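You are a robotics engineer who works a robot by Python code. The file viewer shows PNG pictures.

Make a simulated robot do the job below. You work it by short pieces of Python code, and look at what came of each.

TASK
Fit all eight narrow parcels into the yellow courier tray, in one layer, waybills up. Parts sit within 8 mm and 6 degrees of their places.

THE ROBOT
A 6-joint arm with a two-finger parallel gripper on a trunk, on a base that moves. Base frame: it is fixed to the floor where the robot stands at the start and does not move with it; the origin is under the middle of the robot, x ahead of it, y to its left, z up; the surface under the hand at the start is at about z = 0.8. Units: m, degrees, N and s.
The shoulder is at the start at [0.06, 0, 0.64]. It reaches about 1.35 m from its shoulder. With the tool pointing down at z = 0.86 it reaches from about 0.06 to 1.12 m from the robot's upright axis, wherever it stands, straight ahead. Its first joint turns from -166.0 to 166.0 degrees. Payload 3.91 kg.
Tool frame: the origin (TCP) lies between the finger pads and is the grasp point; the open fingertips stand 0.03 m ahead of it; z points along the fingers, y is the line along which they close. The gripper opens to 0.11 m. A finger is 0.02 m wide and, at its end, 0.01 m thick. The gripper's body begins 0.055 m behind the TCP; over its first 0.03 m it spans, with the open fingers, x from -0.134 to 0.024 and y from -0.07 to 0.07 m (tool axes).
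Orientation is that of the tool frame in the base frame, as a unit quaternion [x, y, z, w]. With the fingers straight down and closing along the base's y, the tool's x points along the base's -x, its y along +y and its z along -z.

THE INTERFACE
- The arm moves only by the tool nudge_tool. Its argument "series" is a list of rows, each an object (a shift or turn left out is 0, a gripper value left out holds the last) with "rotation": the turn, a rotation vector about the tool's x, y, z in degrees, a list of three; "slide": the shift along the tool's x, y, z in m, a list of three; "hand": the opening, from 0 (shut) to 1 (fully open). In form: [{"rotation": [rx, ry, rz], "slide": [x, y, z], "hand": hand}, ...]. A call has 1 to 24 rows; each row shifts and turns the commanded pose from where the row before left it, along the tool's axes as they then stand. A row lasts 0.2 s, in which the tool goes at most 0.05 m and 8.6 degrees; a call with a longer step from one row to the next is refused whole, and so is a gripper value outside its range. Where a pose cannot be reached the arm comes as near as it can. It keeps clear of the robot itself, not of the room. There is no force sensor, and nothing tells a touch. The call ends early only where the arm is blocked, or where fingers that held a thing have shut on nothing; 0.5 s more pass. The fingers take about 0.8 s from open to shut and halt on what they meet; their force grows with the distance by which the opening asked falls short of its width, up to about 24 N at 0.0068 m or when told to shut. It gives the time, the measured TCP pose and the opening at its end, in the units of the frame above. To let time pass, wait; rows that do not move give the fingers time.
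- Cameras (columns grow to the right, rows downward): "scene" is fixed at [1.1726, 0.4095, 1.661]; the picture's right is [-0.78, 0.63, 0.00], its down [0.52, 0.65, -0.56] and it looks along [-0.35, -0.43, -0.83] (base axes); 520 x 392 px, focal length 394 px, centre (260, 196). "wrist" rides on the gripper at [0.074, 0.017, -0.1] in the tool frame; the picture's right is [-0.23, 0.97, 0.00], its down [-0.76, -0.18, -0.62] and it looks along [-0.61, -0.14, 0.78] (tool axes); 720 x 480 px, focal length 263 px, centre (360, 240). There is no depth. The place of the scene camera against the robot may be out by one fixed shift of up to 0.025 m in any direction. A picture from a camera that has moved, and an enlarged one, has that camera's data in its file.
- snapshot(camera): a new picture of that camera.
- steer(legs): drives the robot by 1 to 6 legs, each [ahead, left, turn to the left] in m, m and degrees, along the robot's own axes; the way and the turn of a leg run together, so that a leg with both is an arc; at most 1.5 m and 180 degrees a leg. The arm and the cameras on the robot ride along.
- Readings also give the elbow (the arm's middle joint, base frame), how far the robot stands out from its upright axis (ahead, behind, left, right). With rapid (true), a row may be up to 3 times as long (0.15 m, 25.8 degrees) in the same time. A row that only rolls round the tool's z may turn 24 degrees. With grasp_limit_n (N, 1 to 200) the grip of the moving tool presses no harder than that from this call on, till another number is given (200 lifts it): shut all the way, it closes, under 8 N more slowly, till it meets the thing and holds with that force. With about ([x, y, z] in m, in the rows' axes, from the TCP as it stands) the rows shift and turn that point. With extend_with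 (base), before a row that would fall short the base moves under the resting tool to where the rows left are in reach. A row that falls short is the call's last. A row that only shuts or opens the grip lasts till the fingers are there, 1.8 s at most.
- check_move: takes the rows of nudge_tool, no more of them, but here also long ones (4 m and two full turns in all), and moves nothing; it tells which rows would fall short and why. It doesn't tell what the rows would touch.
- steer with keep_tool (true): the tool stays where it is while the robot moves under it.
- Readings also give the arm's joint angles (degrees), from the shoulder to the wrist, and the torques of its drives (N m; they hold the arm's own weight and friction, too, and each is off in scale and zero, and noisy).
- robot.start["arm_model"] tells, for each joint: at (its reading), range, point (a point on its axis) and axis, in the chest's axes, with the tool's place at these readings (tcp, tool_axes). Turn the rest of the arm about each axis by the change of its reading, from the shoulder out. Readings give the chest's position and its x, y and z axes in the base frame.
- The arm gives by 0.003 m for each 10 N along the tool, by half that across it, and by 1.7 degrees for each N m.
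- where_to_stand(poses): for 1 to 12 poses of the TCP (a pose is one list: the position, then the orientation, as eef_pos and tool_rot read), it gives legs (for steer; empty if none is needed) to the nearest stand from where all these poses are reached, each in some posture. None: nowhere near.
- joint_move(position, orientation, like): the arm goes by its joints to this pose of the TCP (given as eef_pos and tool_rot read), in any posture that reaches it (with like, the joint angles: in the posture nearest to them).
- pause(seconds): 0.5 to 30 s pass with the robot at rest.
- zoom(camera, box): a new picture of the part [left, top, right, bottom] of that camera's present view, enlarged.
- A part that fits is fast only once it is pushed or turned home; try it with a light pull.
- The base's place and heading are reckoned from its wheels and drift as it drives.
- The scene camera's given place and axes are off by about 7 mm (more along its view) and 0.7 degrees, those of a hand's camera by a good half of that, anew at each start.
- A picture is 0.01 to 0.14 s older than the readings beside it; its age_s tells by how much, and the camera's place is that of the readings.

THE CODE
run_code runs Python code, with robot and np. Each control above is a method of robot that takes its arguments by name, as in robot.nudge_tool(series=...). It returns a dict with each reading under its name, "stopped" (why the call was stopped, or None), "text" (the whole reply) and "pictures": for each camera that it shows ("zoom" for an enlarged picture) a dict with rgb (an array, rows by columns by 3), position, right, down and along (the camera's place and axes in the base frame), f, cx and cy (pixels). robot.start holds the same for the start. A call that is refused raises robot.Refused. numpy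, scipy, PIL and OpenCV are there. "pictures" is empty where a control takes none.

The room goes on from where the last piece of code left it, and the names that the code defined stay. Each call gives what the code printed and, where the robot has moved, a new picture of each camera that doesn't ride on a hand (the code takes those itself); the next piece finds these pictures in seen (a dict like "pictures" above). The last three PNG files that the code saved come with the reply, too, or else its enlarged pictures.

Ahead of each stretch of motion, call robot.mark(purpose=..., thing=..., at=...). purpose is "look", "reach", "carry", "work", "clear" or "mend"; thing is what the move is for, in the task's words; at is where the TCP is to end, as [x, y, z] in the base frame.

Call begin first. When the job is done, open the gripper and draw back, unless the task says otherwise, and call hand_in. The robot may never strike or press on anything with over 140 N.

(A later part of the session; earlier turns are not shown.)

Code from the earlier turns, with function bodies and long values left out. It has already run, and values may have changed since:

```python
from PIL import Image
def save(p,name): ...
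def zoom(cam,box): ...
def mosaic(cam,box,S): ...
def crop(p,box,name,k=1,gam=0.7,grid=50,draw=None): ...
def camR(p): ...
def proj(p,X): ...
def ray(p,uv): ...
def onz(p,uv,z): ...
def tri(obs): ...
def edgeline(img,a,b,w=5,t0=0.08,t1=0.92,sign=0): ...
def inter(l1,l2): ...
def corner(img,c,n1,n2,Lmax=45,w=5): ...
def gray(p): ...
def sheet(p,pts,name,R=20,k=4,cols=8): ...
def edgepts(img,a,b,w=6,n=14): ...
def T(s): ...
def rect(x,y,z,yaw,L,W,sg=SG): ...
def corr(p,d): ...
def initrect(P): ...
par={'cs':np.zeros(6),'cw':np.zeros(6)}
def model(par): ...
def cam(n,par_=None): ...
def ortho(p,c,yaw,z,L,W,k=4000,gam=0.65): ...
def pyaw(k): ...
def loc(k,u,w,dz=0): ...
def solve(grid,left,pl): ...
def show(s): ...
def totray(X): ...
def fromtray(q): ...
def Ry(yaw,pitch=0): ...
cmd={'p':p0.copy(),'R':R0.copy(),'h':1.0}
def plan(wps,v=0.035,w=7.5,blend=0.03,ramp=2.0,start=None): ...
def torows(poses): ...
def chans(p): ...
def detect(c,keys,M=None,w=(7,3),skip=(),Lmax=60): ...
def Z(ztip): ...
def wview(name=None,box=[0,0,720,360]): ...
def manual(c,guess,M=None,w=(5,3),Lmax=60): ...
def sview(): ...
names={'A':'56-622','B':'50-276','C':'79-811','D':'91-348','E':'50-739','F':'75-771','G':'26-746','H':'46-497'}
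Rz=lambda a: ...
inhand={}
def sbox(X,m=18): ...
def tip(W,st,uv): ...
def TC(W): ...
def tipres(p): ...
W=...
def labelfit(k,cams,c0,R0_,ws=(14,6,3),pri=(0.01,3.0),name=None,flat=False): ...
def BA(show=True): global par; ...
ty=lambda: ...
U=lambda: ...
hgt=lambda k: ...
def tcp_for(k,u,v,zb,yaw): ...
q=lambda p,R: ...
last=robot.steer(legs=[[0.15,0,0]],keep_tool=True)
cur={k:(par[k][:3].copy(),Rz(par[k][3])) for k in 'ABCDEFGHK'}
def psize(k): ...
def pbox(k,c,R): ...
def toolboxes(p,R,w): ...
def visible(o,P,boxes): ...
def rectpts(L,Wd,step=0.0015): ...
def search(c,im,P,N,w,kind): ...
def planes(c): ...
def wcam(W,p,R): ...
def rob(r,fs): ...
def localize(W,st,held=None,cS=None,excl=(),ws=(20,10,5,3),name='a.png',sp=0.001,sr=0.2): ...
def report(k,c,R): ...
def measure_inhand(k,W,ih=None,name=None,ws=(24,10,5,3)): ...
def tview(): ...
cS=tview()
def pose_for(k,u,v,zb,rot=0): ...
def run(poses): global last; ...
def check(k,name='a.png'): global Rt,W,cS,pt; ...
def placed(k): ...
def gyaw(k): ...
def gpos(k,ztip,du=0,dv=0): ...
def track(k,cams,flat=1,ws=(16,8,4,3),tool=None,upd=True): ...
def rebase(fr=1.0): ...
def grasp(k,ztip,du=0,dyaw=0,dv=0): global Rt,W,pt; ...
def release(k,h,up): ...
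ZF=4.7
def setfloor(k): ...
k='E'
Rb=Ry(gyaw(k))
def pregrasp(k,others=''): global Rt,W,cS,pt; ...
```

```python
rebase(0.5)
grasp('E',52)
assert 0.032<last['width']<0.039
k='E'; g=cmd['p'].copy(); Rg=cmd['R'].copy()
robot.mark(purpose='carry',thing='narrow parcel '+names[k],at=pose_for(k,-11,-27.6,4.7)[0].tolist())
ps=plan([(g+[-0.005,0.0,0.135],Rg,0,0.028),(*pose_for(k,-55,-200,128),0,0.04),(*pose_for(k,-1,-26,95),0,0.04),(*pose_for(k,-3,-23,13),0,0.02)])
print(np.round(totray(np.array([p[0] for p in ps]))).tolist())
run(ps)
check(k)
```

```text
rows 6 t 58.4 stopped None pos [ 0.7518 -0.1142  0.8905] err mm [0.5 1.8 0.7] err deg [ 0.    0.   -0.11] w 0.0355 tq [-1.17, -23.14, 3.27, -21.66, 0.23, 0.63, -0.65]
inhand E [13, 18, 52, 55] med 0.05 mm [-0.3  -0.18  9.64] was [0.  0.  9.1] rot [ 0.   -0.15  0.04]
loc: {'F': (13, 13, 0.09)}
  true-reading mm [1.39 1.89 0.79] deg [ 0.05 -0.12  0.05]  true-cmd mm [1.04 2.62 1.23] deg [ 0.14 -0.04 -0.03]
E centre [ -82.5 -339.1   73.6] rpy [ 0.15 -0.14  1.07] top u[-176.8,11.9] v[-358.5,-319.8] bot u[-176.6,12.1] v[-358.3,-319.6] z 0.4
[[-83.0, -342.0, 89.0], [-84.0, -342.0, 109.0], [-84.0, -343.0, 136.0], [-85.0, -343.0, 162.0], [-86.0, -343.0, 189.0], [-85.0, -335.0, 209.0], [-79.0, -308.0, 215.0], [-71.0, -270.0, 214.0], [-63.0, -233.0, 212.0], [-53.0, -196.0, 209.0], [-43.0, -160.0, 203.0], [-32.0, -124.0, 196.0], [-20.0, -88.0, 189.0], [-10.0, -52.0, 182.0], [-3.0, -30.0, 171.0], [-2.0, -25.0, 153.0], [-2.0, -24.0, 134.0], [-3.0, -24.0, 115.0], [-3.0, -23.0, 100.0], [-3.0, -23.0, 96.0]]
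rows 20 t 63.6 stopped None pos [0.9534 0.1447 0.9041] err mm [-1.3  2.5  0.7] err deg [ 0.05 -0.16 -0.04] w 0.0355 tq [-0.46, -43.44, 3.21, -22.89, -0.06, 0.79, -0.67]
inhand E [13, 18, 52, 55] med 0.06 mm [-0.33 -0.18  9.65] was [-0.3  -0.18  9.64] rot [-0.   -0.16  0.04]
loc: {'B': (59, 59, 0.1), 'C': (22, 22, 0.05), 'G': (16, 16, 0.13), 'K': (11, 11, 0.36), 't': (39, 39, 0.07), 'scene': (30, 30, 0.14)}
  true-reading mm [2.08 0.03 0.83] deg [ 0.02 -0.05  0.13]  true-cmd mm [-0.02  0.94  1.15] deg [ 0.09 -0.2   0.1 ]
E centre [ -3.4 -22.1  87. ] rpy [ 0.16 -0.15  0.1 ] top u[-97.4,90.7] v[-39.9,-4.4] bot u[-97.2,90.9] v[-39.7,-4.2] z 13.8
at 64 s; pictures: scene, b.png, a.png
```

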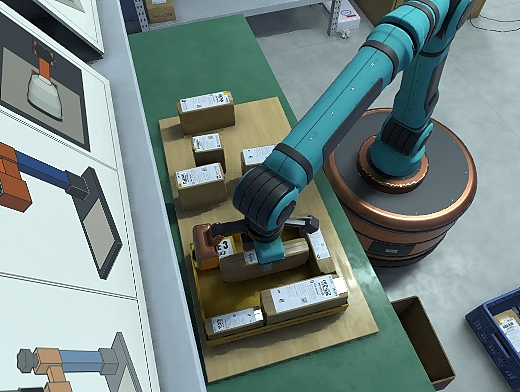

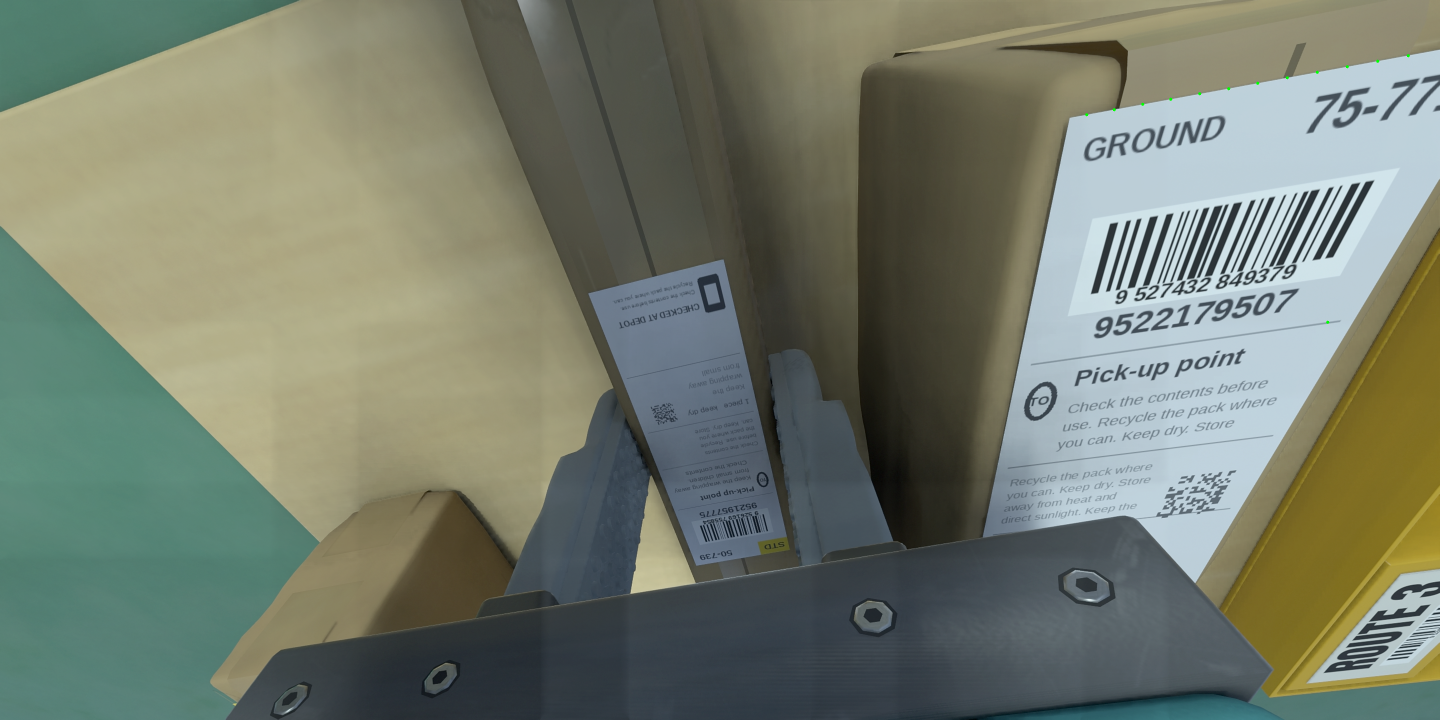

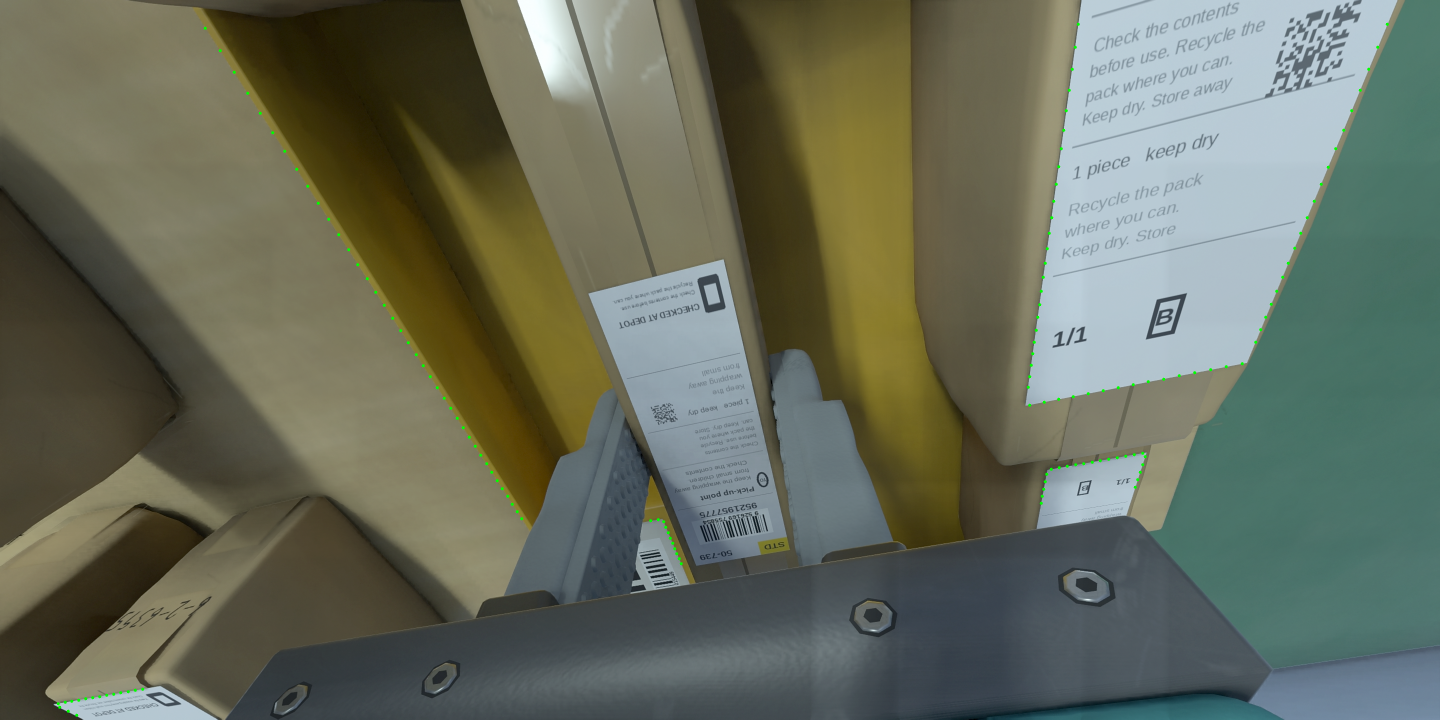

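```python
rebase(0.6)
run(plan([(*pose_for(k,-10.8,-27.5,9),0,0.007),(*pose_for(k,-10.8,-27.5,4.3),0,0.004)],ramp=1.0))
check(k)
```

```text
rows 4 t 65.0 stopped None pos [0.946  0.1419 0.8952] err mm [0.2 0.6 0.5] err deg [ 0.04 -0.17 -0.04] w 0.0355 tq [-0.57, -43.18, 3.16, -22.88, 0.05, 0.75, -0.66]
inhand E [13, 18, 52, 55] med 0.06 mm [-0.33 -0.19  9.65] was [-0.33 -0.18  9.65] rot [-0.   -0.16  0.04]
loc: {'B': (58, 58, 0.12), 'K': (8, 8, 0.27), 't': (36, 36, 0.1), 'scene': (31, 31, 0.14)}
  true-reading mm [1.14 1.01 0.29] deg [-0.01 -0.07  0.08]  true-cmd mm [ 0.58 -0.2   0.  ] deg [ 0.07 -0.2   0.1 ]
E centre [-10.2 -27.4  77.2] rpy [ 0.15 -0.16  0.09] top u[-104.2,83.9] v[-45.2,-9.7] bot u[-104.0,84.1] v[-45.0,-9.5] z 4.0
at 65 s; pictures: scene, a.png
```

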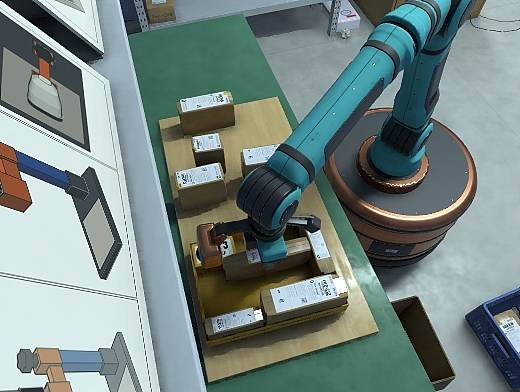

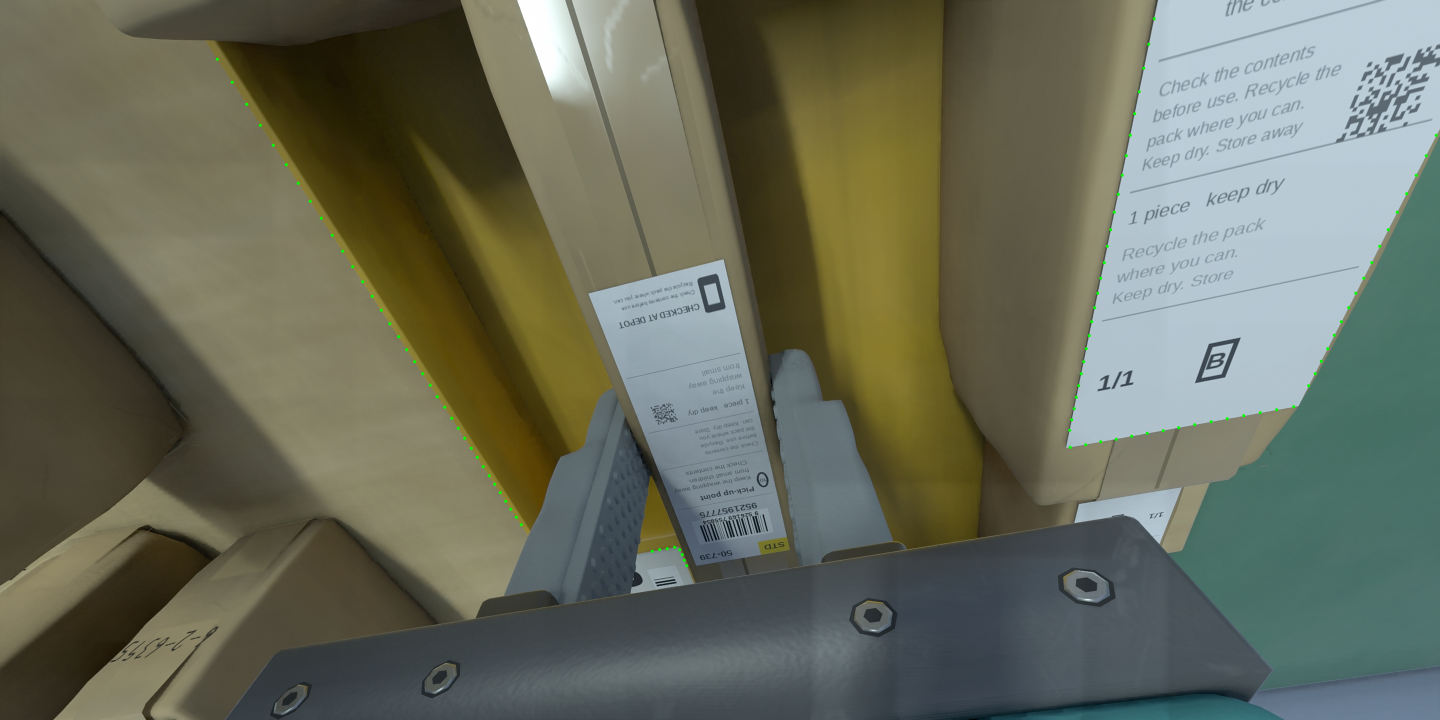

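```python
release('E',0.5,0.04)
k='A'; Rb=Ry(gyaw(k))
robot.mark(purpose='reach',thing='narrow parcel '+names[k],at=gpos(k,75).tolist())
run(plan([(fromtray([-4,-100,165]),cmd['R'],0.55),(gpos(k,135,0,20),Rb,0.68,0.042),(gpos(k,103),Rb,0.68,0.02)]))
pregrasp('A','EBHC')
```

```text
rows 4 t 66.5 stopped None pos [0.9462 0.1414 0.9352] err mm [-0.1  0.3  0.5] err deg [-0.1  -0.05 -0.09] w 0.0554 tq [-0.42, -41.39, 3.08, -22.2, 0.14, 0.77, -0.66]
rows 16 t 71.0 stopped None pos [ 0.7972 -0.3009  0.9409] err mm [-1.1  1.9  0.1] err deg [ 0.16  0.2  -0.19] w 0.0743 tq [-0.87, -34.12, 3.08, -22.06, 0.1, 0.55, -0.63]
loc: {'A': (107, 107, 0.09), 'D': (30, 30, 0.17), 'G': (12, 12, 0.55)}
  true-reading mm [ 0.65 -0.37  0.28] deg [0.01 0.04 0.11]  true-cmd mm [-2.07 -0.39  0.27] deg [ 0.16  0.31 -0.04]
track A [[31, 22, 68, 62], [31, 22, 84, 79]] moved mm [ 0.   -0.01  0.  ] deg [ 0.    0.   -0.03]
A centre [  37.  -492.8   88.6] rpy [0. 0. 1.] top u[-38.4,112.4] v[-521.3,-464.3] bot u[-38.4,112.4] v[-521.3,-464.3] z 0.0
track E [[12, 18, 52, 55], [0, 0, 0, 0]] moved mm [ 0.31  0.07 -0.  ] deg [ 0.   -0.    0.01]
E centre [ -9.9 -27.2  77.6] rpy [ 0.  -0.   0.1] top u[-104.0,84.2] v[-45.0,-9.5] bot u[-104.0,84.2] v[-45.0,-9.5] z 4.7
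track B [[84, 84, 12, 31], [0, 0, 0, 0]] moved mm [-0.  0. -0.] deg [ 0. -0. -0.]
B centre [-58.6  77.5  85.3] rpy [-0.   -0.   89.99] top u[-143.1,25.9] v[50.3,104.7] bot u[-143.1,25.9] v[50.3,104.7] z 4.7
track H [[12, 18, 52, 55], [0, 0, 0, 0]] moved mm [ 0. -0. -0.] deg [-0. -0.  0.]
H centre [-124.4  -29.9   71.6] rpy [  0.    -0.   -90.24] top u[-142.3,-106.5] v[-104.9,45.1] bot u[-142.3,-106.5] v[-104.9,45.1] z 4.7
track C [[18, 5, 55, 55], [0, 0, 0, 0]] moved mm [-0.  0. -0.] deg [ 0. -0.  0.]
C centre [86.7 87.6 65.2] rpy [ 0.   -0.    0.05] top u[30.8,142.5] v[69.9,105.2] bot u[30.8,142.5] v[69.9,105.2] z 4.7
at 71 s; pictures: scene, a.png, b.png
```

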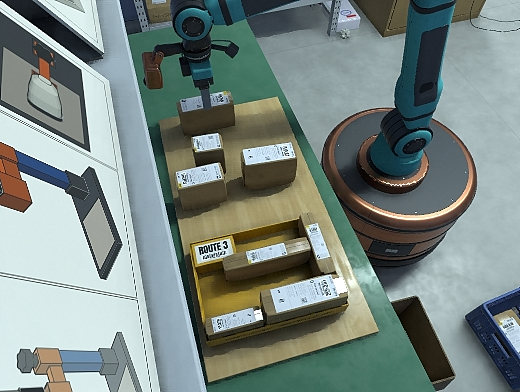

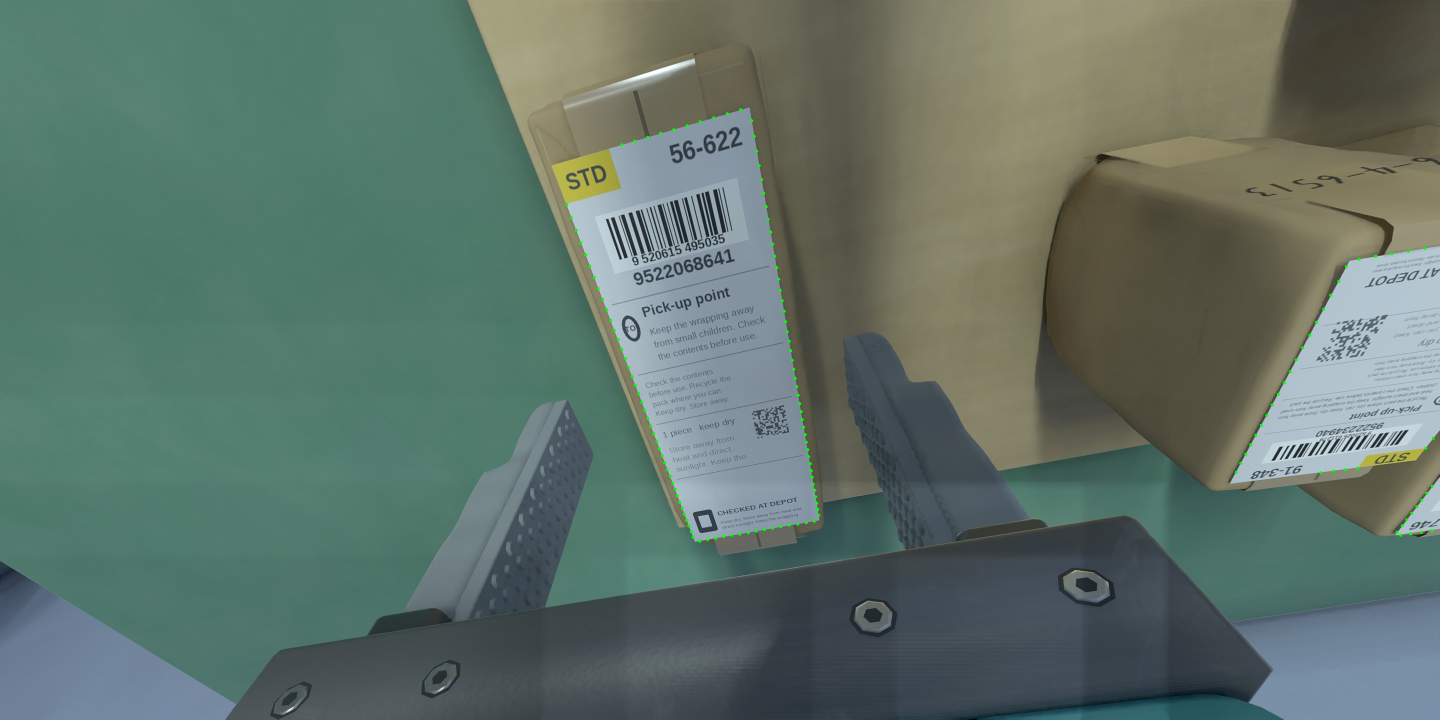

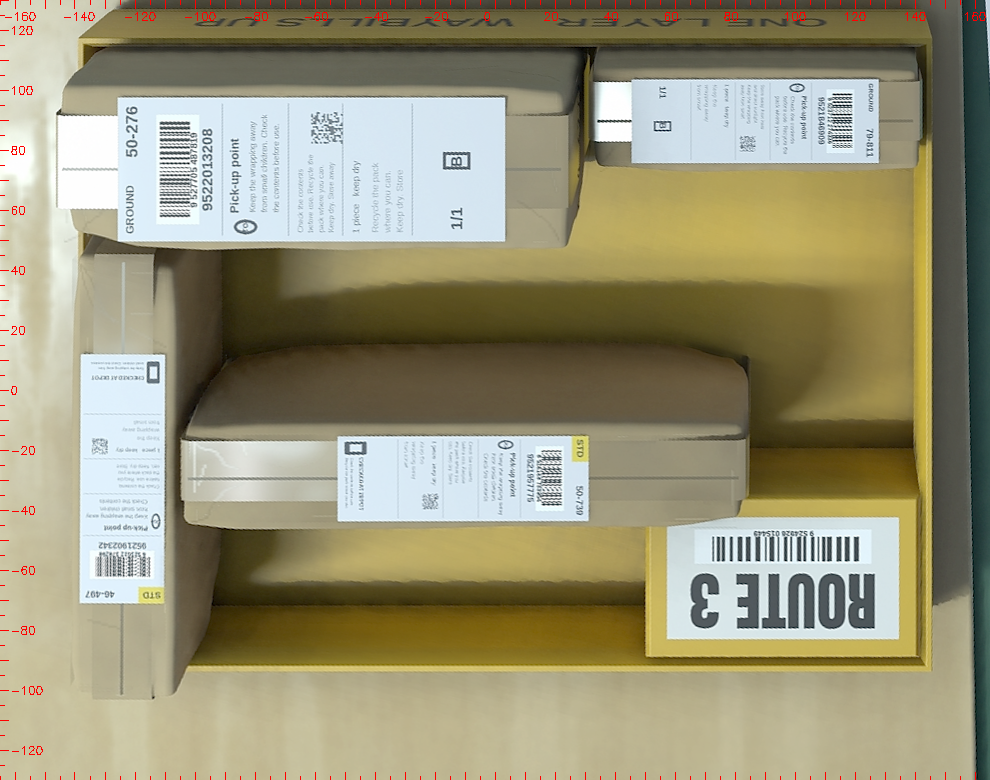

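```python
rebase(0.5)
grasp('A',74.5,-0.5)
```

```text
rows 5 t 73.1 stopped None pos [ 0.7988 -0.301   0.9125] err mm [1.  1.6 0.2] err deg [-0.02 -0.11 -0.05] w 0.0547 tq [-0.48, -34.44, 3.08, -22.53, 0.19, 0.73, -0.65]
inhand A [0, 22, 75, 70] med 0.06 mm [-0.66 -0.24 15.77] was [-0.5  0.  15.9] rot [ 0.    0.08 -0.  ]
loc: {'D': (11, 11, 0.05)}
  true-reading mm [ 1.5   0.44 -0.39] deg [-0.02 -0.06  0.05]  true-cmd mm [ 1.51  0.31 -0.83] deg [-0.04 -0.1   0.01]
A centre [  38.4 -492.1   87.9] rpy [-0.   -0.03  1.01] top u[-37.0,113.8] v[-520.6,-463.6] bot u[-36.9,113.9] v[-520.6,-463.6] z -0.7
at 73 s; pictures: scene, b.png
```

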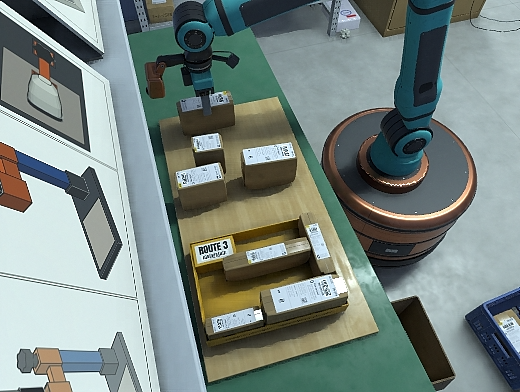

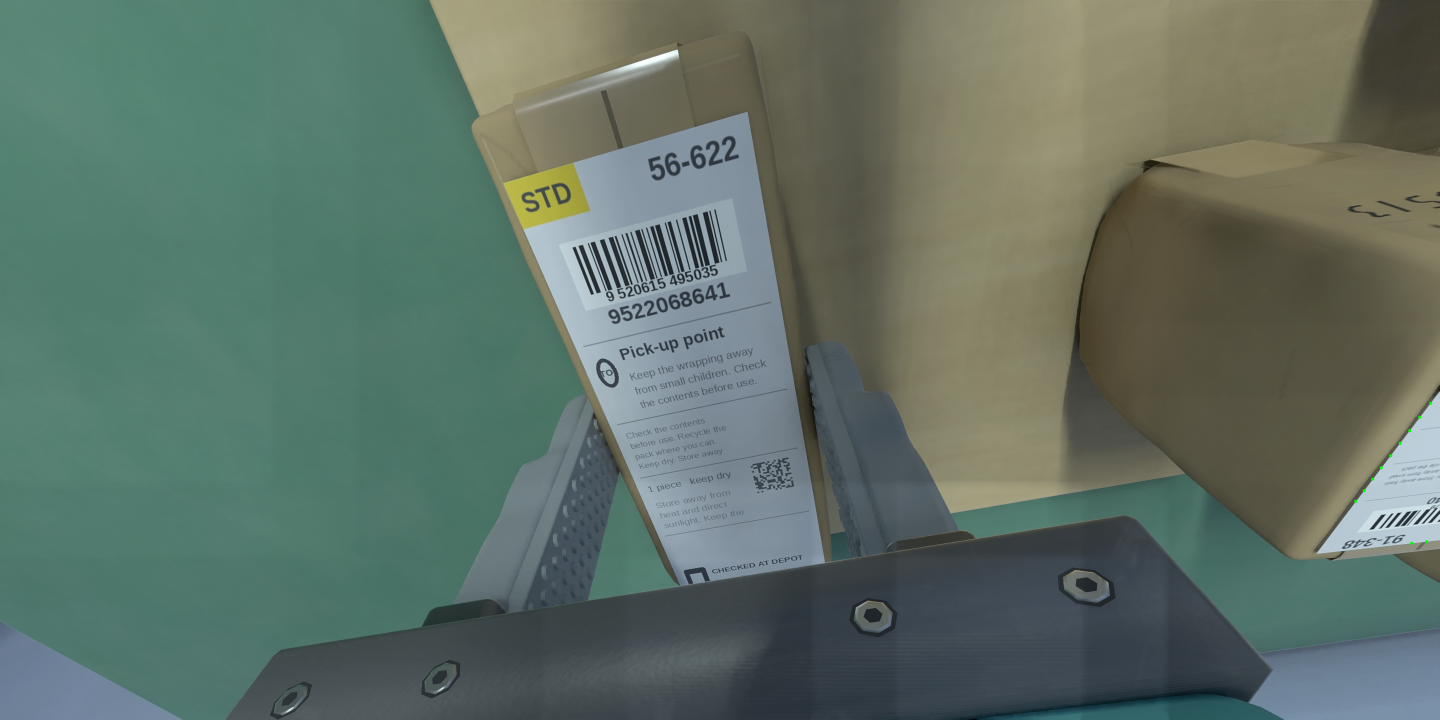

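```python
k='A'; g=cmd['p'].copy(); Rg=cmd['R'].copy()
robot.mark(purpose='carry',thing='narrow parcel '+names[k],at=pose_for(k,-28.9,-75.4,4.7)[0].tolist())
ps=plan([(g+[0,0.0,0.03],Rg,0,0.02),(*pose_for(k,28,-455,133),0,0.03),(*pose_for(k,-10,-215,130),0,0.038),(*pose_for(k,-28.9,-78,105),0,0.036),(*pose_for(k,-28.9,-75.2,83),0,0.015)])
print(np.round(totray(np.array([p[0] for p in ps]))).tolist())
run(ps)
check(k)
```

```text
[[36.0, -493.0, 110.0], [36.0, -492.0, 125.0], [35.0, -487.0, 149.0], [33.0, -477.0, 176.0], [30.0, -467.0, 204.0], [27.0, -452.0, 227.0], [22.0, -424.0, 237.0], [17.0, -387.0, 237.0], [11.0, -349.0, 236.0], [5.0, -312.0, 236.0], [-1.0, -275.0, 235.0], [-7.0, -237.0, 234.0], [-13.0, -201.0, 231.0], [-17.0, -166.0, 225.0], [-22.0, -131.0, 219.0], [-27.0, -98.0, 212.0], [-29.0, -79.0, 202.0], [-30.0, -75.0, 191.0], [-30.0, -75.0, 187.0]]
rows 19 t 78.1 stopped None pos [0.9114 0.1071 0.9944] err mm [ 2.1  1.6 -0.8] err deg [-0.08  0.09 -0.11] w 0.0547 tq [-0.44, -38.77, 3.01, -23.77, -0.05, 0.79, -0.67]
inhand A [0, 22, 75, 70] med 0.05 mm [-0.7  -0.24 15.77] was [-0.66 -0.24 15.77] rot [ 0.    0.09 -0.01]
loc: {'B': (73, 73, 0.12), 'C': (78, 78, 0.19), 'D': (49, 49, 0.14), 'E': (14, 47, 1.72), 'F': (88, 88, 0.18), 'G': (37, 40, 0.23), 'H': (5, 8, 1.45), 't': (11, 11, 0.26), 'scene': (133, 133, 0.31)}
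  true-reading mm [0.41 1.16 1.09] deg [ 0.08 -0.06  0.05]  true-cmd mm [ 1.37  1.19 -0.41] deg [-0.01  0.07 -0.07]
A centre [-28.1 -73.6 171.2] rpy [-0.03  0.07 -0.08] top u[-103.1,46.8] v[-100.8,-46.3] bot u[-103.2,46.7] v[-100.9,-46.4] z 82.5
at 78 s; pictures: scene, a.png
```

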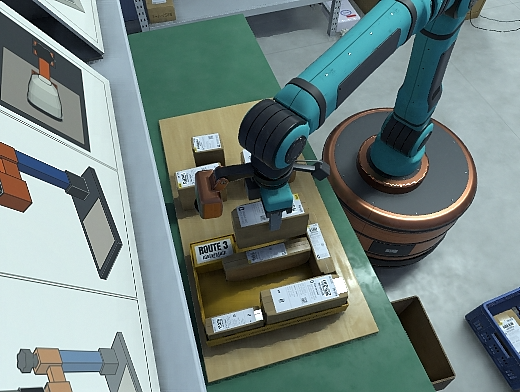

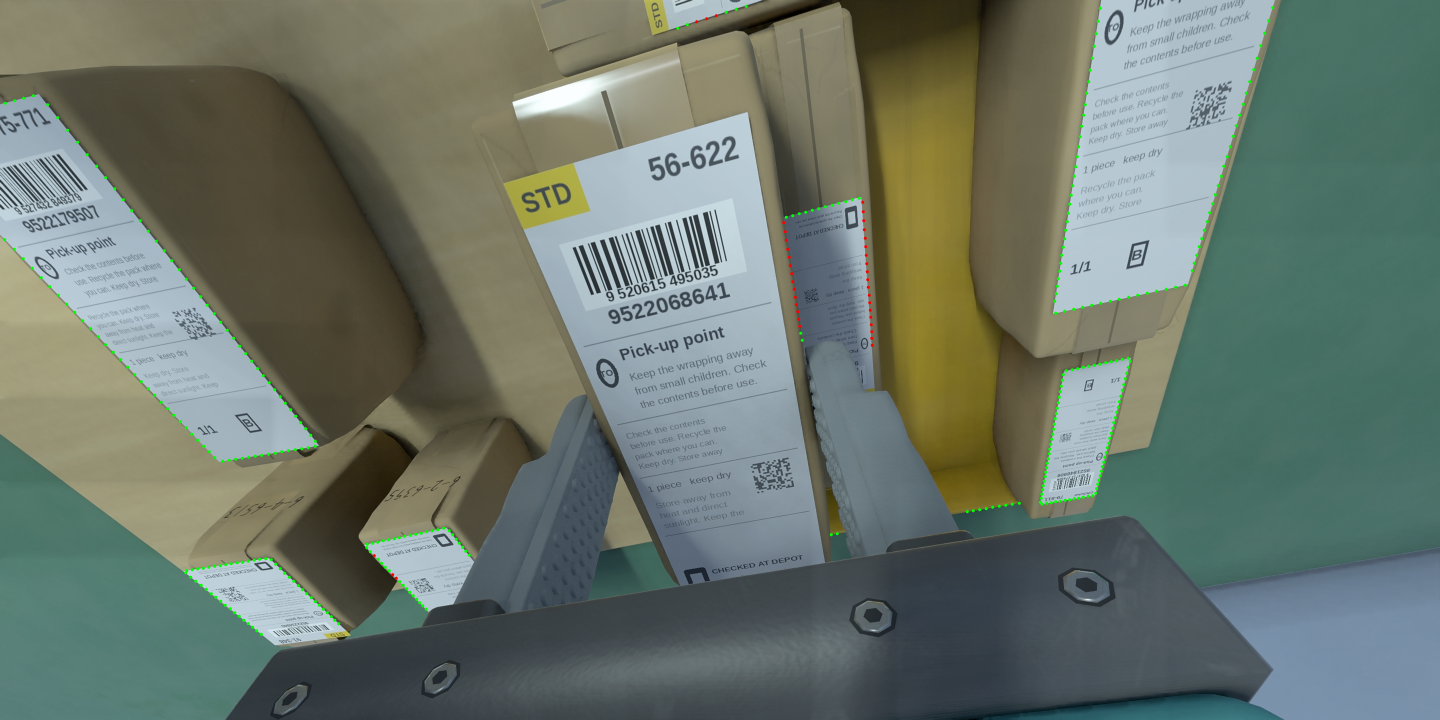

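```python
placed('A')
track('E',[cS,wcam(W,pt,Rt)],flat=1,tool=(pt,Rt),ws=(6,3)); track('H',[cS,wcam(W,pt,Rt)],flat=1,tool=(pt,Rt),ws=(6,3))
rebase(0.6)
run(plan([(*pose_for(k,-29,-75.0,77),0,0.007),(*pose_for(k,-29,-75.0,13),0,0.011)],ramp=1.5))
check(k)
```

```text
track E [[13, 18, 52, 55], [0, 18, 38, 0]] moved mm [-0.17 -0.16 -0.46] deg [-0.   -0.   -0.04]
E centre [-10.  -27.4  77.1] rpy [ 0.   -0.    0.06] top u[-104.1,84.0] v[-45.2,-9.7] bot u[-104.1,84.0] v[-45.2,-9.7] z 4.2
track H [[12, 18, 49, 55], [0, 0, 18, 0]] moved mm [-0.27 -0.17 -0.51] deg [-0.   -0.   -0.02]
H centre [-124.6  -30.2   71.1] rpy [  0.     0.   -90.27] top u[-142.5,-106.6] v[-105.2,44.8] bot u[-142.5,-106.6] v[-105.2,44.8] z 4.2
rows 9 t 80.5 stopped None pos [0.9097 0.1062 0.925 ] err mm [ 0.4  0.5 -0.2] err deg [-0.08  0.1  -0.11] w 0.0547 tq [-0.18, -38.8, 3.32, -23.38, 0.07, 0.77, -0.69]
inhand A [0, 22, 75, 70] med 0.05 mm [-0.7  -0.24 15.78] was [-0.7  -0.24 15.77] rot [ 0.    0.09 -0.01]
loc: {'B': (53, 53, 0.17), 'C': (20, 20, 0.13), 'D': (14, 14, 0.12), 'E': (37, 37, 0.07), 'F': (40, 40, 0.28), 'scene': (132, 132, 0.2)}
  true-reading mm [1.42 0.58 0.37] deg [ 0.02 -0.03  0.08]  true-cmd mm [ 0.21 -0.11 -0.59] deg [-0.01  0.08 -0.06]
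A centre [-28.8 -75.  101. ] rpy [-0.04  0.07 -0.06] top u[-103.7,46.2] v[-102.3,-47.8] bot u[-103.8,46.1] v[-102.3,-47.9] z 12.3
at 81 s; pictures: scene, a.png
```

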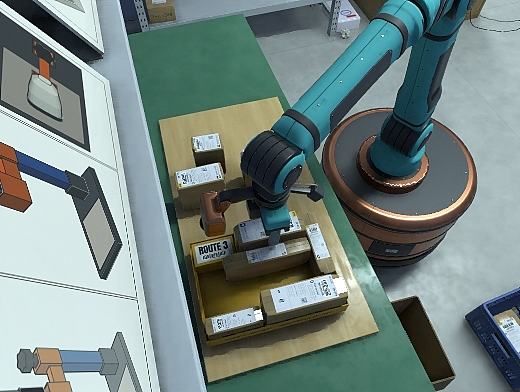

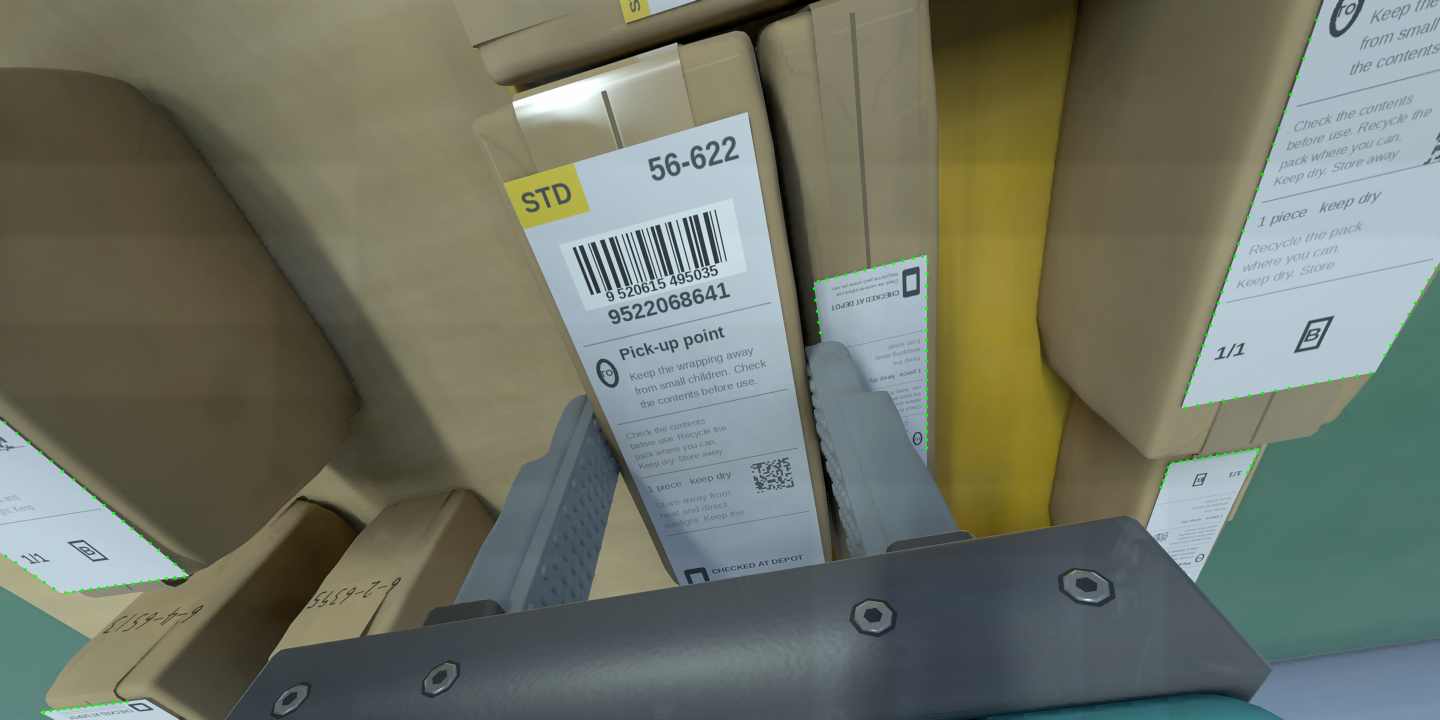

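```python
ZF=4.2
rebase(0.5)
run(plan([(*pose_for(k,-28.8,-75.8,4.1),0,0.005)],ramp=1.0))
check(k,name=None)
zb=totray(pt+Rt@inhand[k][0])[2]-hgt(k); assert zb<5.8,zb
release('A',0.62,0.032)
k='F'; Rb=Ry(gyaw(k))
robot.mark(purpose='reach',thing='narrow parcel '+names[k],at=gpos(k,84).tolist())
run(plan([(fromtray([-40,-120,158]),cmd['R'],0.65),(gpos(k,126,0,5),Rb,0.66),(gpos(k,116),Rb,0.66,0.02)]))
pregrasp('F','AEBHC')
```

```text
rows 3 t 81.4 stopped None pos [0.9098 0.1057 0.9167] err mm [0.7 0.8 0.4] err deg [-0.1  -0.01 -0.12] w 0.0547 tq [-0.2, -39.36, 3.14, -22.48, -0.02, 0.71, -0.69]
inhand A [0, 22, 75, 70] med 0.05 mm [-0.7  -0.24 15.78] was [-0.7  -0.24 15.78] rot [ 0.    0.09 -0.01]
loc: {'B': (47, 47, 0.06), 'C': (14, 14, 0.2), 'E': (36, 36, 0.16), 'F': (34, 34, 0.24), 'scene': (133, 133, 0.19)}
  true-reading mm [0.97 0.79 0.73] deg [ 0.1  -0.    0.04]  true-cmd mm [0.6  0.08 0.39] deg [ 0.    0.04 -0.04]
A centre [-28.3 -75.5  93.1] rpy [-0.01  0.03 -0.04] top u[-103.2,46.7] v[-102.7,-48.3] bot u[-103.3,46.6] v[-102.7,-48.3] z 4.4
rows 4 t 83.0 stopped None pos [0.91   0.1057 0.949 ] err mm [0.3 0.7 0.3] err deg [-0.1  -0.02 -0.09] w 0.069 tq [-0.35, -38.1, 3.07, -22.3, 0.06, 0.75, -0.66]
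rows 9 t 85.1 stopped None pos [ 0.7878 -0.046   0.9541] err mm [0.9 0.3 0.3] err deg [-0.2   0.17  0.14] w 0.0714 tq [-0.64, -25.48, 3.04, -21.73, 0.03, 0.78, -0.61]
loc: {'F': (108, 108, 0.07), 'K': (6, 6, 0.12), 't': (4, 4, 0.2)}
  true-reading mm [-0.54 -0.32  0.06] deg [ 0.04 -0.03 -0.02]  true-cmd mm [-0.8  -1.21 -0.07] deg [-0.18  0.02  0.08]
track F [[29, 31, 61, 26], [31, 31, 79, 79]] moved mm [ 0. -0.  0.] deg [ 0.   -0.   -0.01]
F centre [ -78.8 -263.7  105.1] rpy [ 0.   -0.   -3.43] top u[-145.7,-11.9] v[-294.7,-232.7] bot u[-145.7,-11.9] v[-294.7,-232.7] z -0.0
track A [[31, 22, 23, 56], [0, 0, 29, 69]] moved mm [0.1  0.28 0.01] deg [-0.   -0.   -0.12]
A centre [-28.3 -75.2  92.8] rpy [-0.   -0.   -0.16] top u[-103.3,46.7] v[-102.6,-47.8] bot u[-103.3,46.7] v[-102.6,-47.8] z 4.2
track E [[12, 18, 52, 55], [6, 0, 0, 0]] moved mm [ 0.03 -0.02  0.  ] deg [ 0.   -0.    0.04]
E centre [-10.  -27.5  77.1] rpy [ 0.  -0.   0.1] top u[-104.0,84.1] v[-45.2,-9.7] bot u[-104.0,84.1] v[-45.2,-9.7] z 4.2
track B [[84, 84, 12, 31], [0, 0, 0, 0]] moved mm [-0.13 -0.11 -0.  ] deg [ 0. -0. -0.]
B centre [-58.7  77.4  84.8] rpy [ 0.   -0.   89.99] top u[-143.2,25.8] v[50.2,104.5] bot u[-143.2,25.8] v[50.2,104.5] z 4.2
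track H [[12, 18, 52, 55], [0, 0, 0, 0]] moved mm [0.06 0.03 0.  ] deg [-0.    0.    0.02]
H centre [-124.5  -30.1   71.1] rpy [  0.    -0.   -90.24] top u[-142.5,-106.6] v[-105.1,44.9] bot u[-142.5,-106.6] v[-105.1,44.9] z 4.2
track C [[18, 5, 55, 55], [0, 0, 0, 0]] moved mm [-0.04 -0.14 -0.  ] deg [ 0. -0. -0.]
C centre [86.7 87.4 64.7] rpy [0.   0.   0.05] top u[30.9,142.5] v[69.8,105.1] bot u[30.9,142.5] v[69.8,105.1] z 4.2
at 85 s; pictures: scene, a.png, b.png
```

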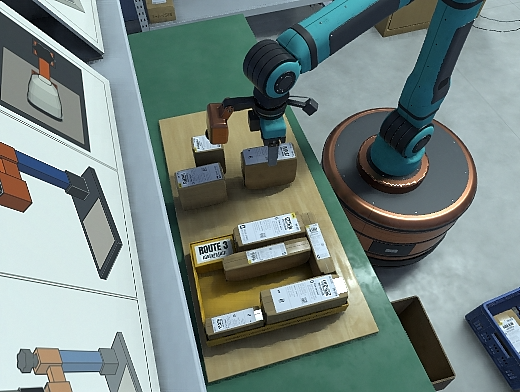

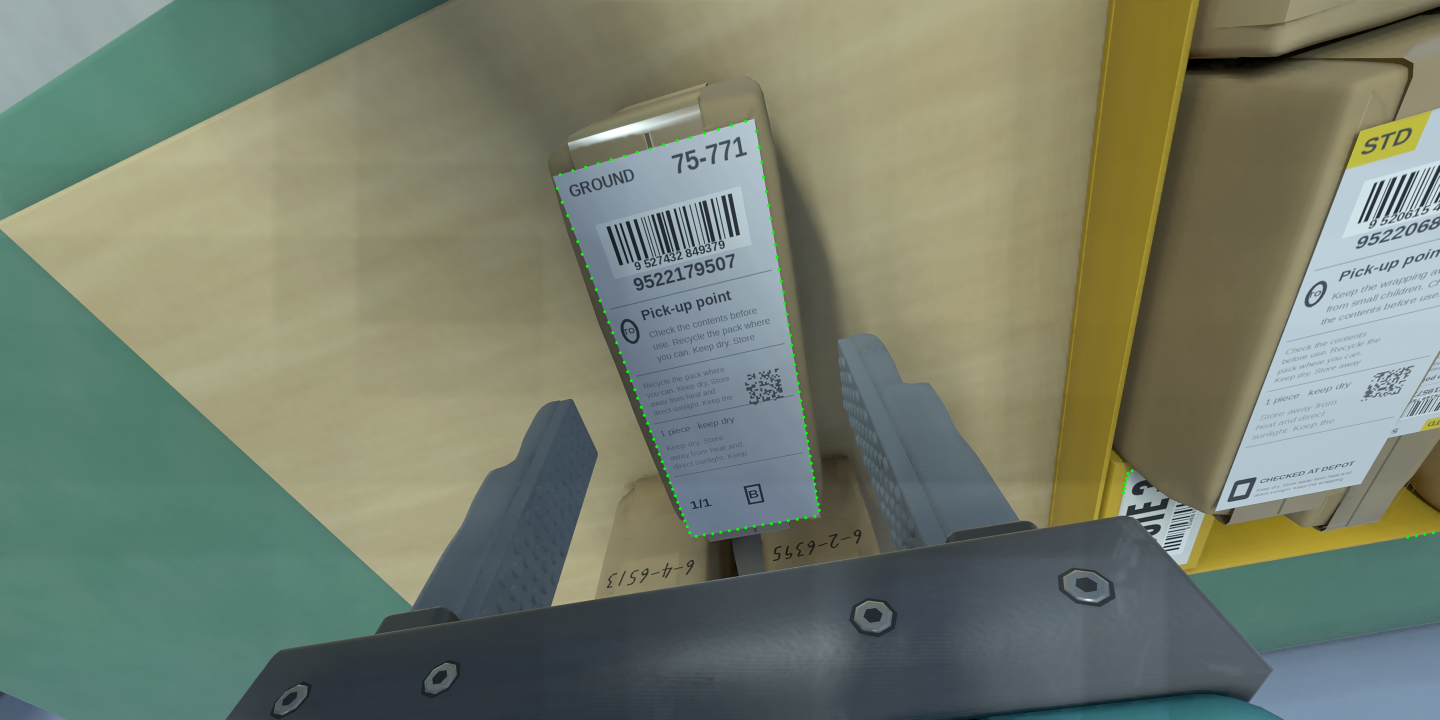

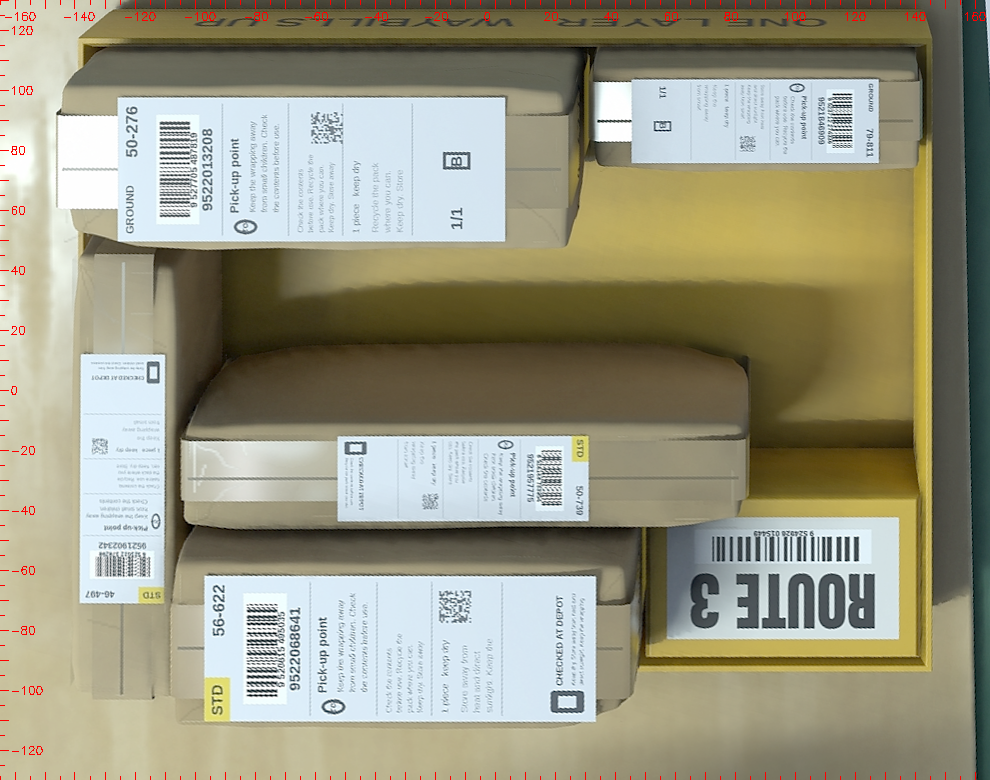

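```python
rebase(0.5)
grasp('F',83.5)
assert 0.050<last['width']<0.058
k='F'; g=cmd['p'].copy(); Rg=cmd['R'].copy()
robot.mark(purpose='carry',thing='narrow parcel '+names[k],at=pose_for(k,-39.8,20.3,4.2)[0].tolist())
ps=plan([(g+[0,0.0,0.03],Rg,0,0.022),(*pose_for(k,-70,-205,114),0,0.032),(*pose_for(k,-37.5,16,112),0,0.036),(*pose_for(k,-37.5,20.0,91),0,0.015)])
print(np.round(totray(np.array([p[0] for p in ps]))).tolist())
run(ps)
check(k)
```

```text
rows 5 t 87.7 stopped None pos [ 0.7879 -0.0454  0.9221] err mm [1.  0.9 0.8] err deg [ 0.2  -0.17  0.04] w 0.0549 tq [-1.27, -25.05, 3.02, -22.01, 0.2, 0.71, -0.61]
inhand F [0, 31, 67, 67] med 0.05 mm [-0.45 -0.17  8.76] was [0.   0.   8.44] rot [-0.    0.09 -0.09]
loc: {'A': (22, 22, 0.06)}
  true-reading mm [ 1.44  0.8  -0.19] deg [-0.01 -0.02  0.05]  true-cmd mm [ 1.72  0.57 -0.51] deg [ 0.16 -0.18  0.15]
F centre [ -77.  -262.6  104.2] rpy [ 0.22  0.01 -3.36] top u[-143.9,-10.2] v[-293.6,-231.7] bot u[-143.9,-10.2] v[-293.2,-231.3] z -0.9
[[-79.0, -264.0, 119.0], [-79.0, -262.0, 134.0], [-77.0, -253.0, 157.0], [-75.0, -237.0, 182.0], [-73.0, -220.0, 206.0], [-69.0, -198.0, 223.0], [-65.0, -167.0, 227.0], [-60.0, -134.0, 227.0], [-55.0, -100.0, 227.0], [-50.0, -67.0, 227.0], [-45.0, -33.0, 226.0], [-41.0, -2.0, 225.0], [-38.0, 16.0, 218.0], [-38.0, 20.0, 208.0], [-38.0, 20.0, 205.0]]
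rows 15 t 92.0 stopped None pos [0.9419 0.1983 1.0116] err mm [ 1.1  2.7 -1. ] err deg [-0.13 -0.12 -0.06] w 0.0549 tq [-0.48, -44.57, 3.02, -23.18, 0.03, 0.56, -0.68]
inhand F [0, 31, 67, 67] med 0.06 mm [-0.47 -0.17  8.76] was [-0.45 -0.17  8.76] rot [-0.    0.09 -0.09]
loc: {'A': (47, 74, 1.38), 'B': (51, 51, 0.14), 'D': (63, 63, 0.2), 'G': (59, 59, 0.14), 'H': (58, 58, 0.3), 'K': (9, 9, 0.13), 't': (24, 24, 0.8), 'scene': (81, 81, 0.39)}
  true-reading mm [0.98 0.89 0.83] deg [-0.02 -0.16  0.13]  true-cmd mm [0.95 1.77 0.32] deg [-0.1  -0.32  0.08]
F centre [-37.3  22.  196.4] rpy [ 0.03 -0.33  0.08] top u[-102.7,28.1] v[-5.2,49.3] bot u[-102.1,28.7] v[-5.2,49.3] z 90.9
at 92 s; pictures: scene, b.png, a.png
```

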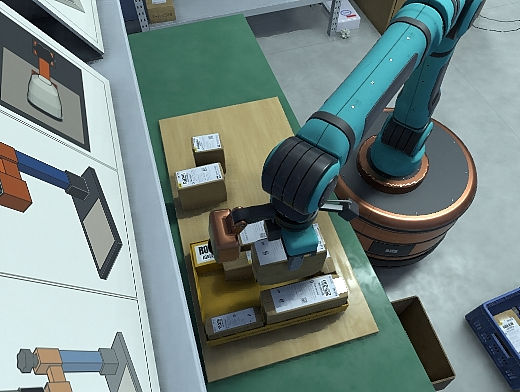

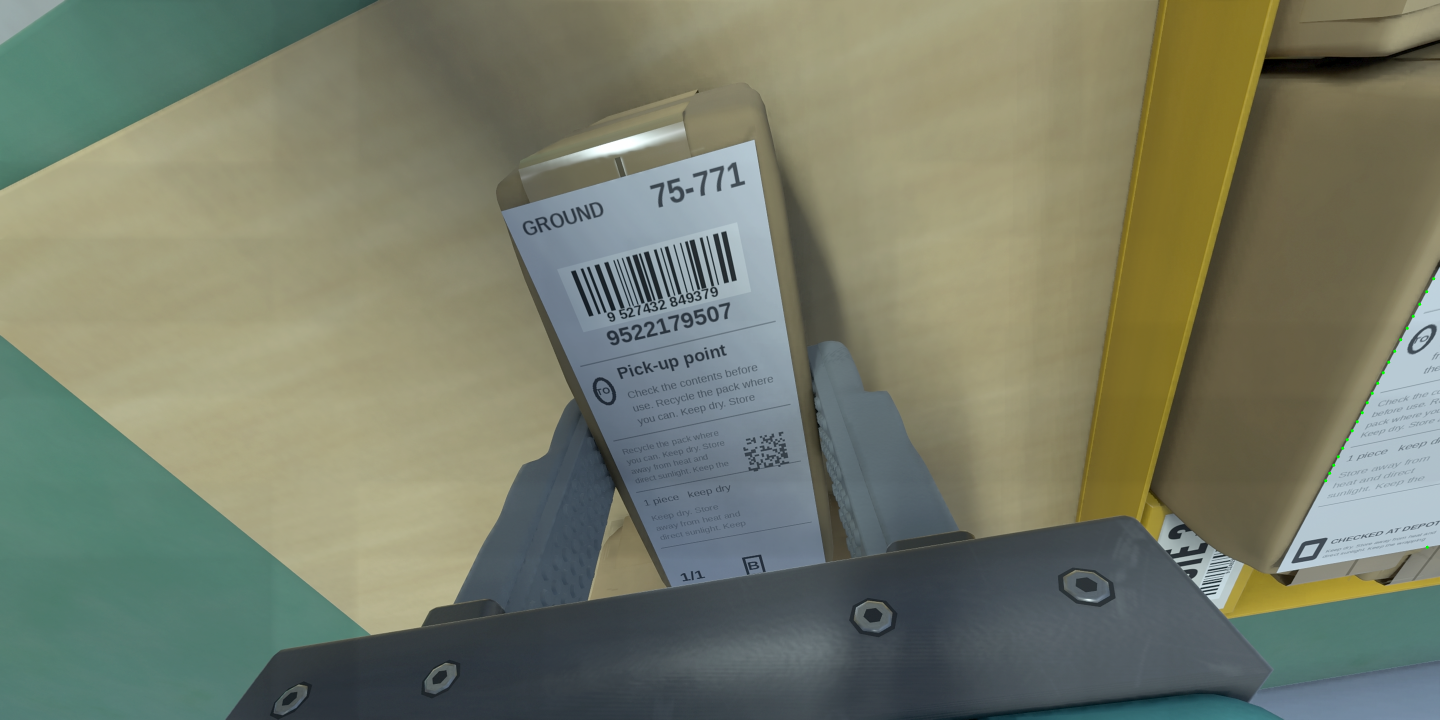

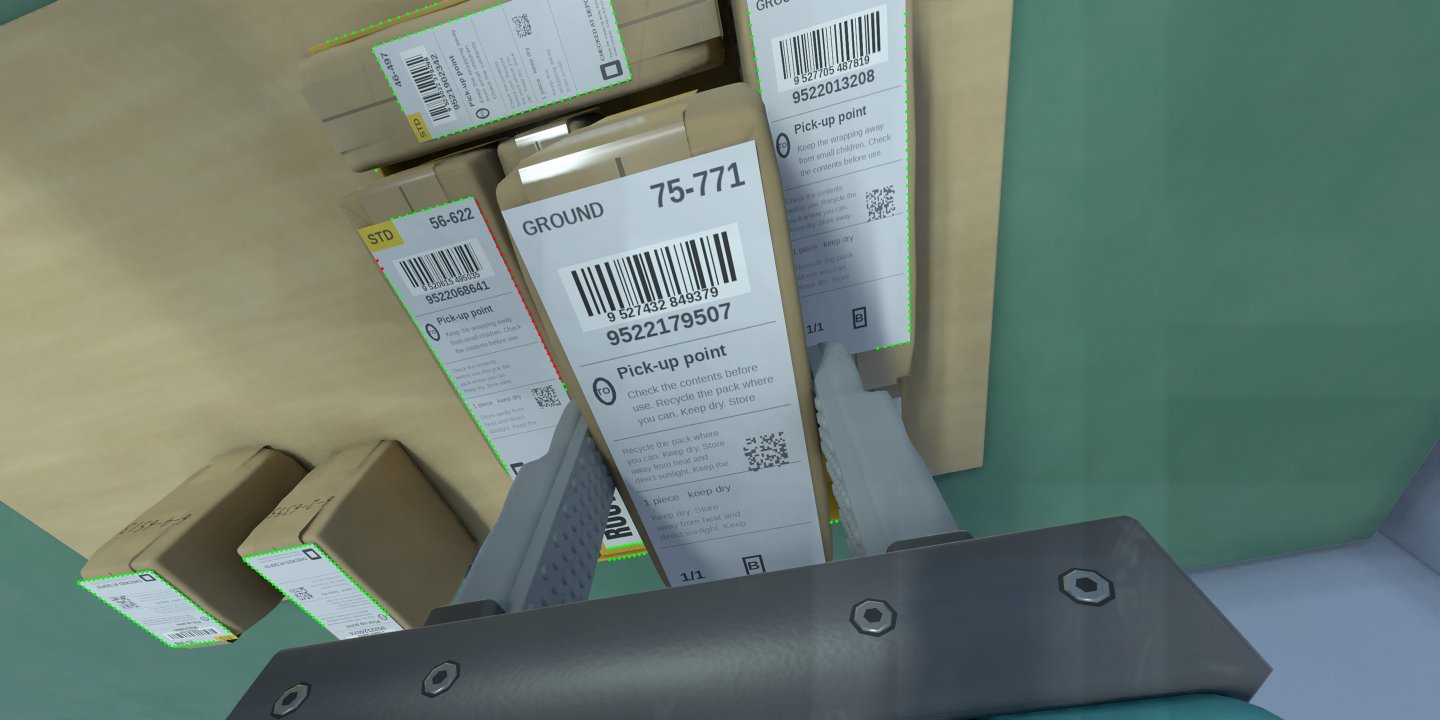

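```python
placed('F')
track('A',[cS,wcam(W,pt,Rt)],flat=2,tool=(pt,Rt),ws=(6,3))
rebase(0.6)
run(plan([(*pose_for(k,-37.8,20.1,85),0,0.007),(*pose_for(k,-38.8,20.2,13),0,0.011)],ramp=1.5))
check(k)
```

```text
track A [[0, 22, 55, 74]] moved mm [-0.09 -0.33 -0.  ] deg [ 0.   -0.    0.09]
A centre [-28.3 -75.5  92.8] rpy [ 0.   -0.   -0.08] top u[-103.2,46.7] v[-102.8,-48.3] bot u[-103.2,46.7] v[-102.8,-48.3] z 4.2
rows 9 t 94.3 stopped None pos [0.9392 0.1972 0.9343] err mm [-0.5  0.9 -0.3] err deg [-0.12 -0.11 -0.06] w 0.0549 tq [-0.37, -44.66, 3.18, -23.34, 0.02, 0.56, -0.68]
inhand F [0, 31, 67, 67] med 0.06 mm [-0.47 -0.17  8.76] was [-0.47 -0.17  8.76] rot [-0.    0.09 -0.09]
loc: {'A': (68, 68, 0.2), 'B': (68, 68, 0.15), 'C': (3, 3, 0.33), 'E': (20, 20, 0.98), 'G': (5, 5, 0.22), 'H': (49, 51, 0.49), 't': (8, 11, 1.27), 'scene': (79, 79, 0.12)}
  true-reading mm [0.96 0.16 0.52] deg [ 0.01 -0.1   0.06]  true-cmd mm [-0.57 -0.75 -0.3 ] deg [-0.09 -0.29  0.06]
F centre [-39.   19.3 117.8] rpy [ 0.04 -0.3   0.06] top u[-104.4,26.4] v[-7.9,46.5] bot u[-103.8,27.0] v[-7.9,46.6] z 12.3
at 94 s; pictures: scene, a.png
```

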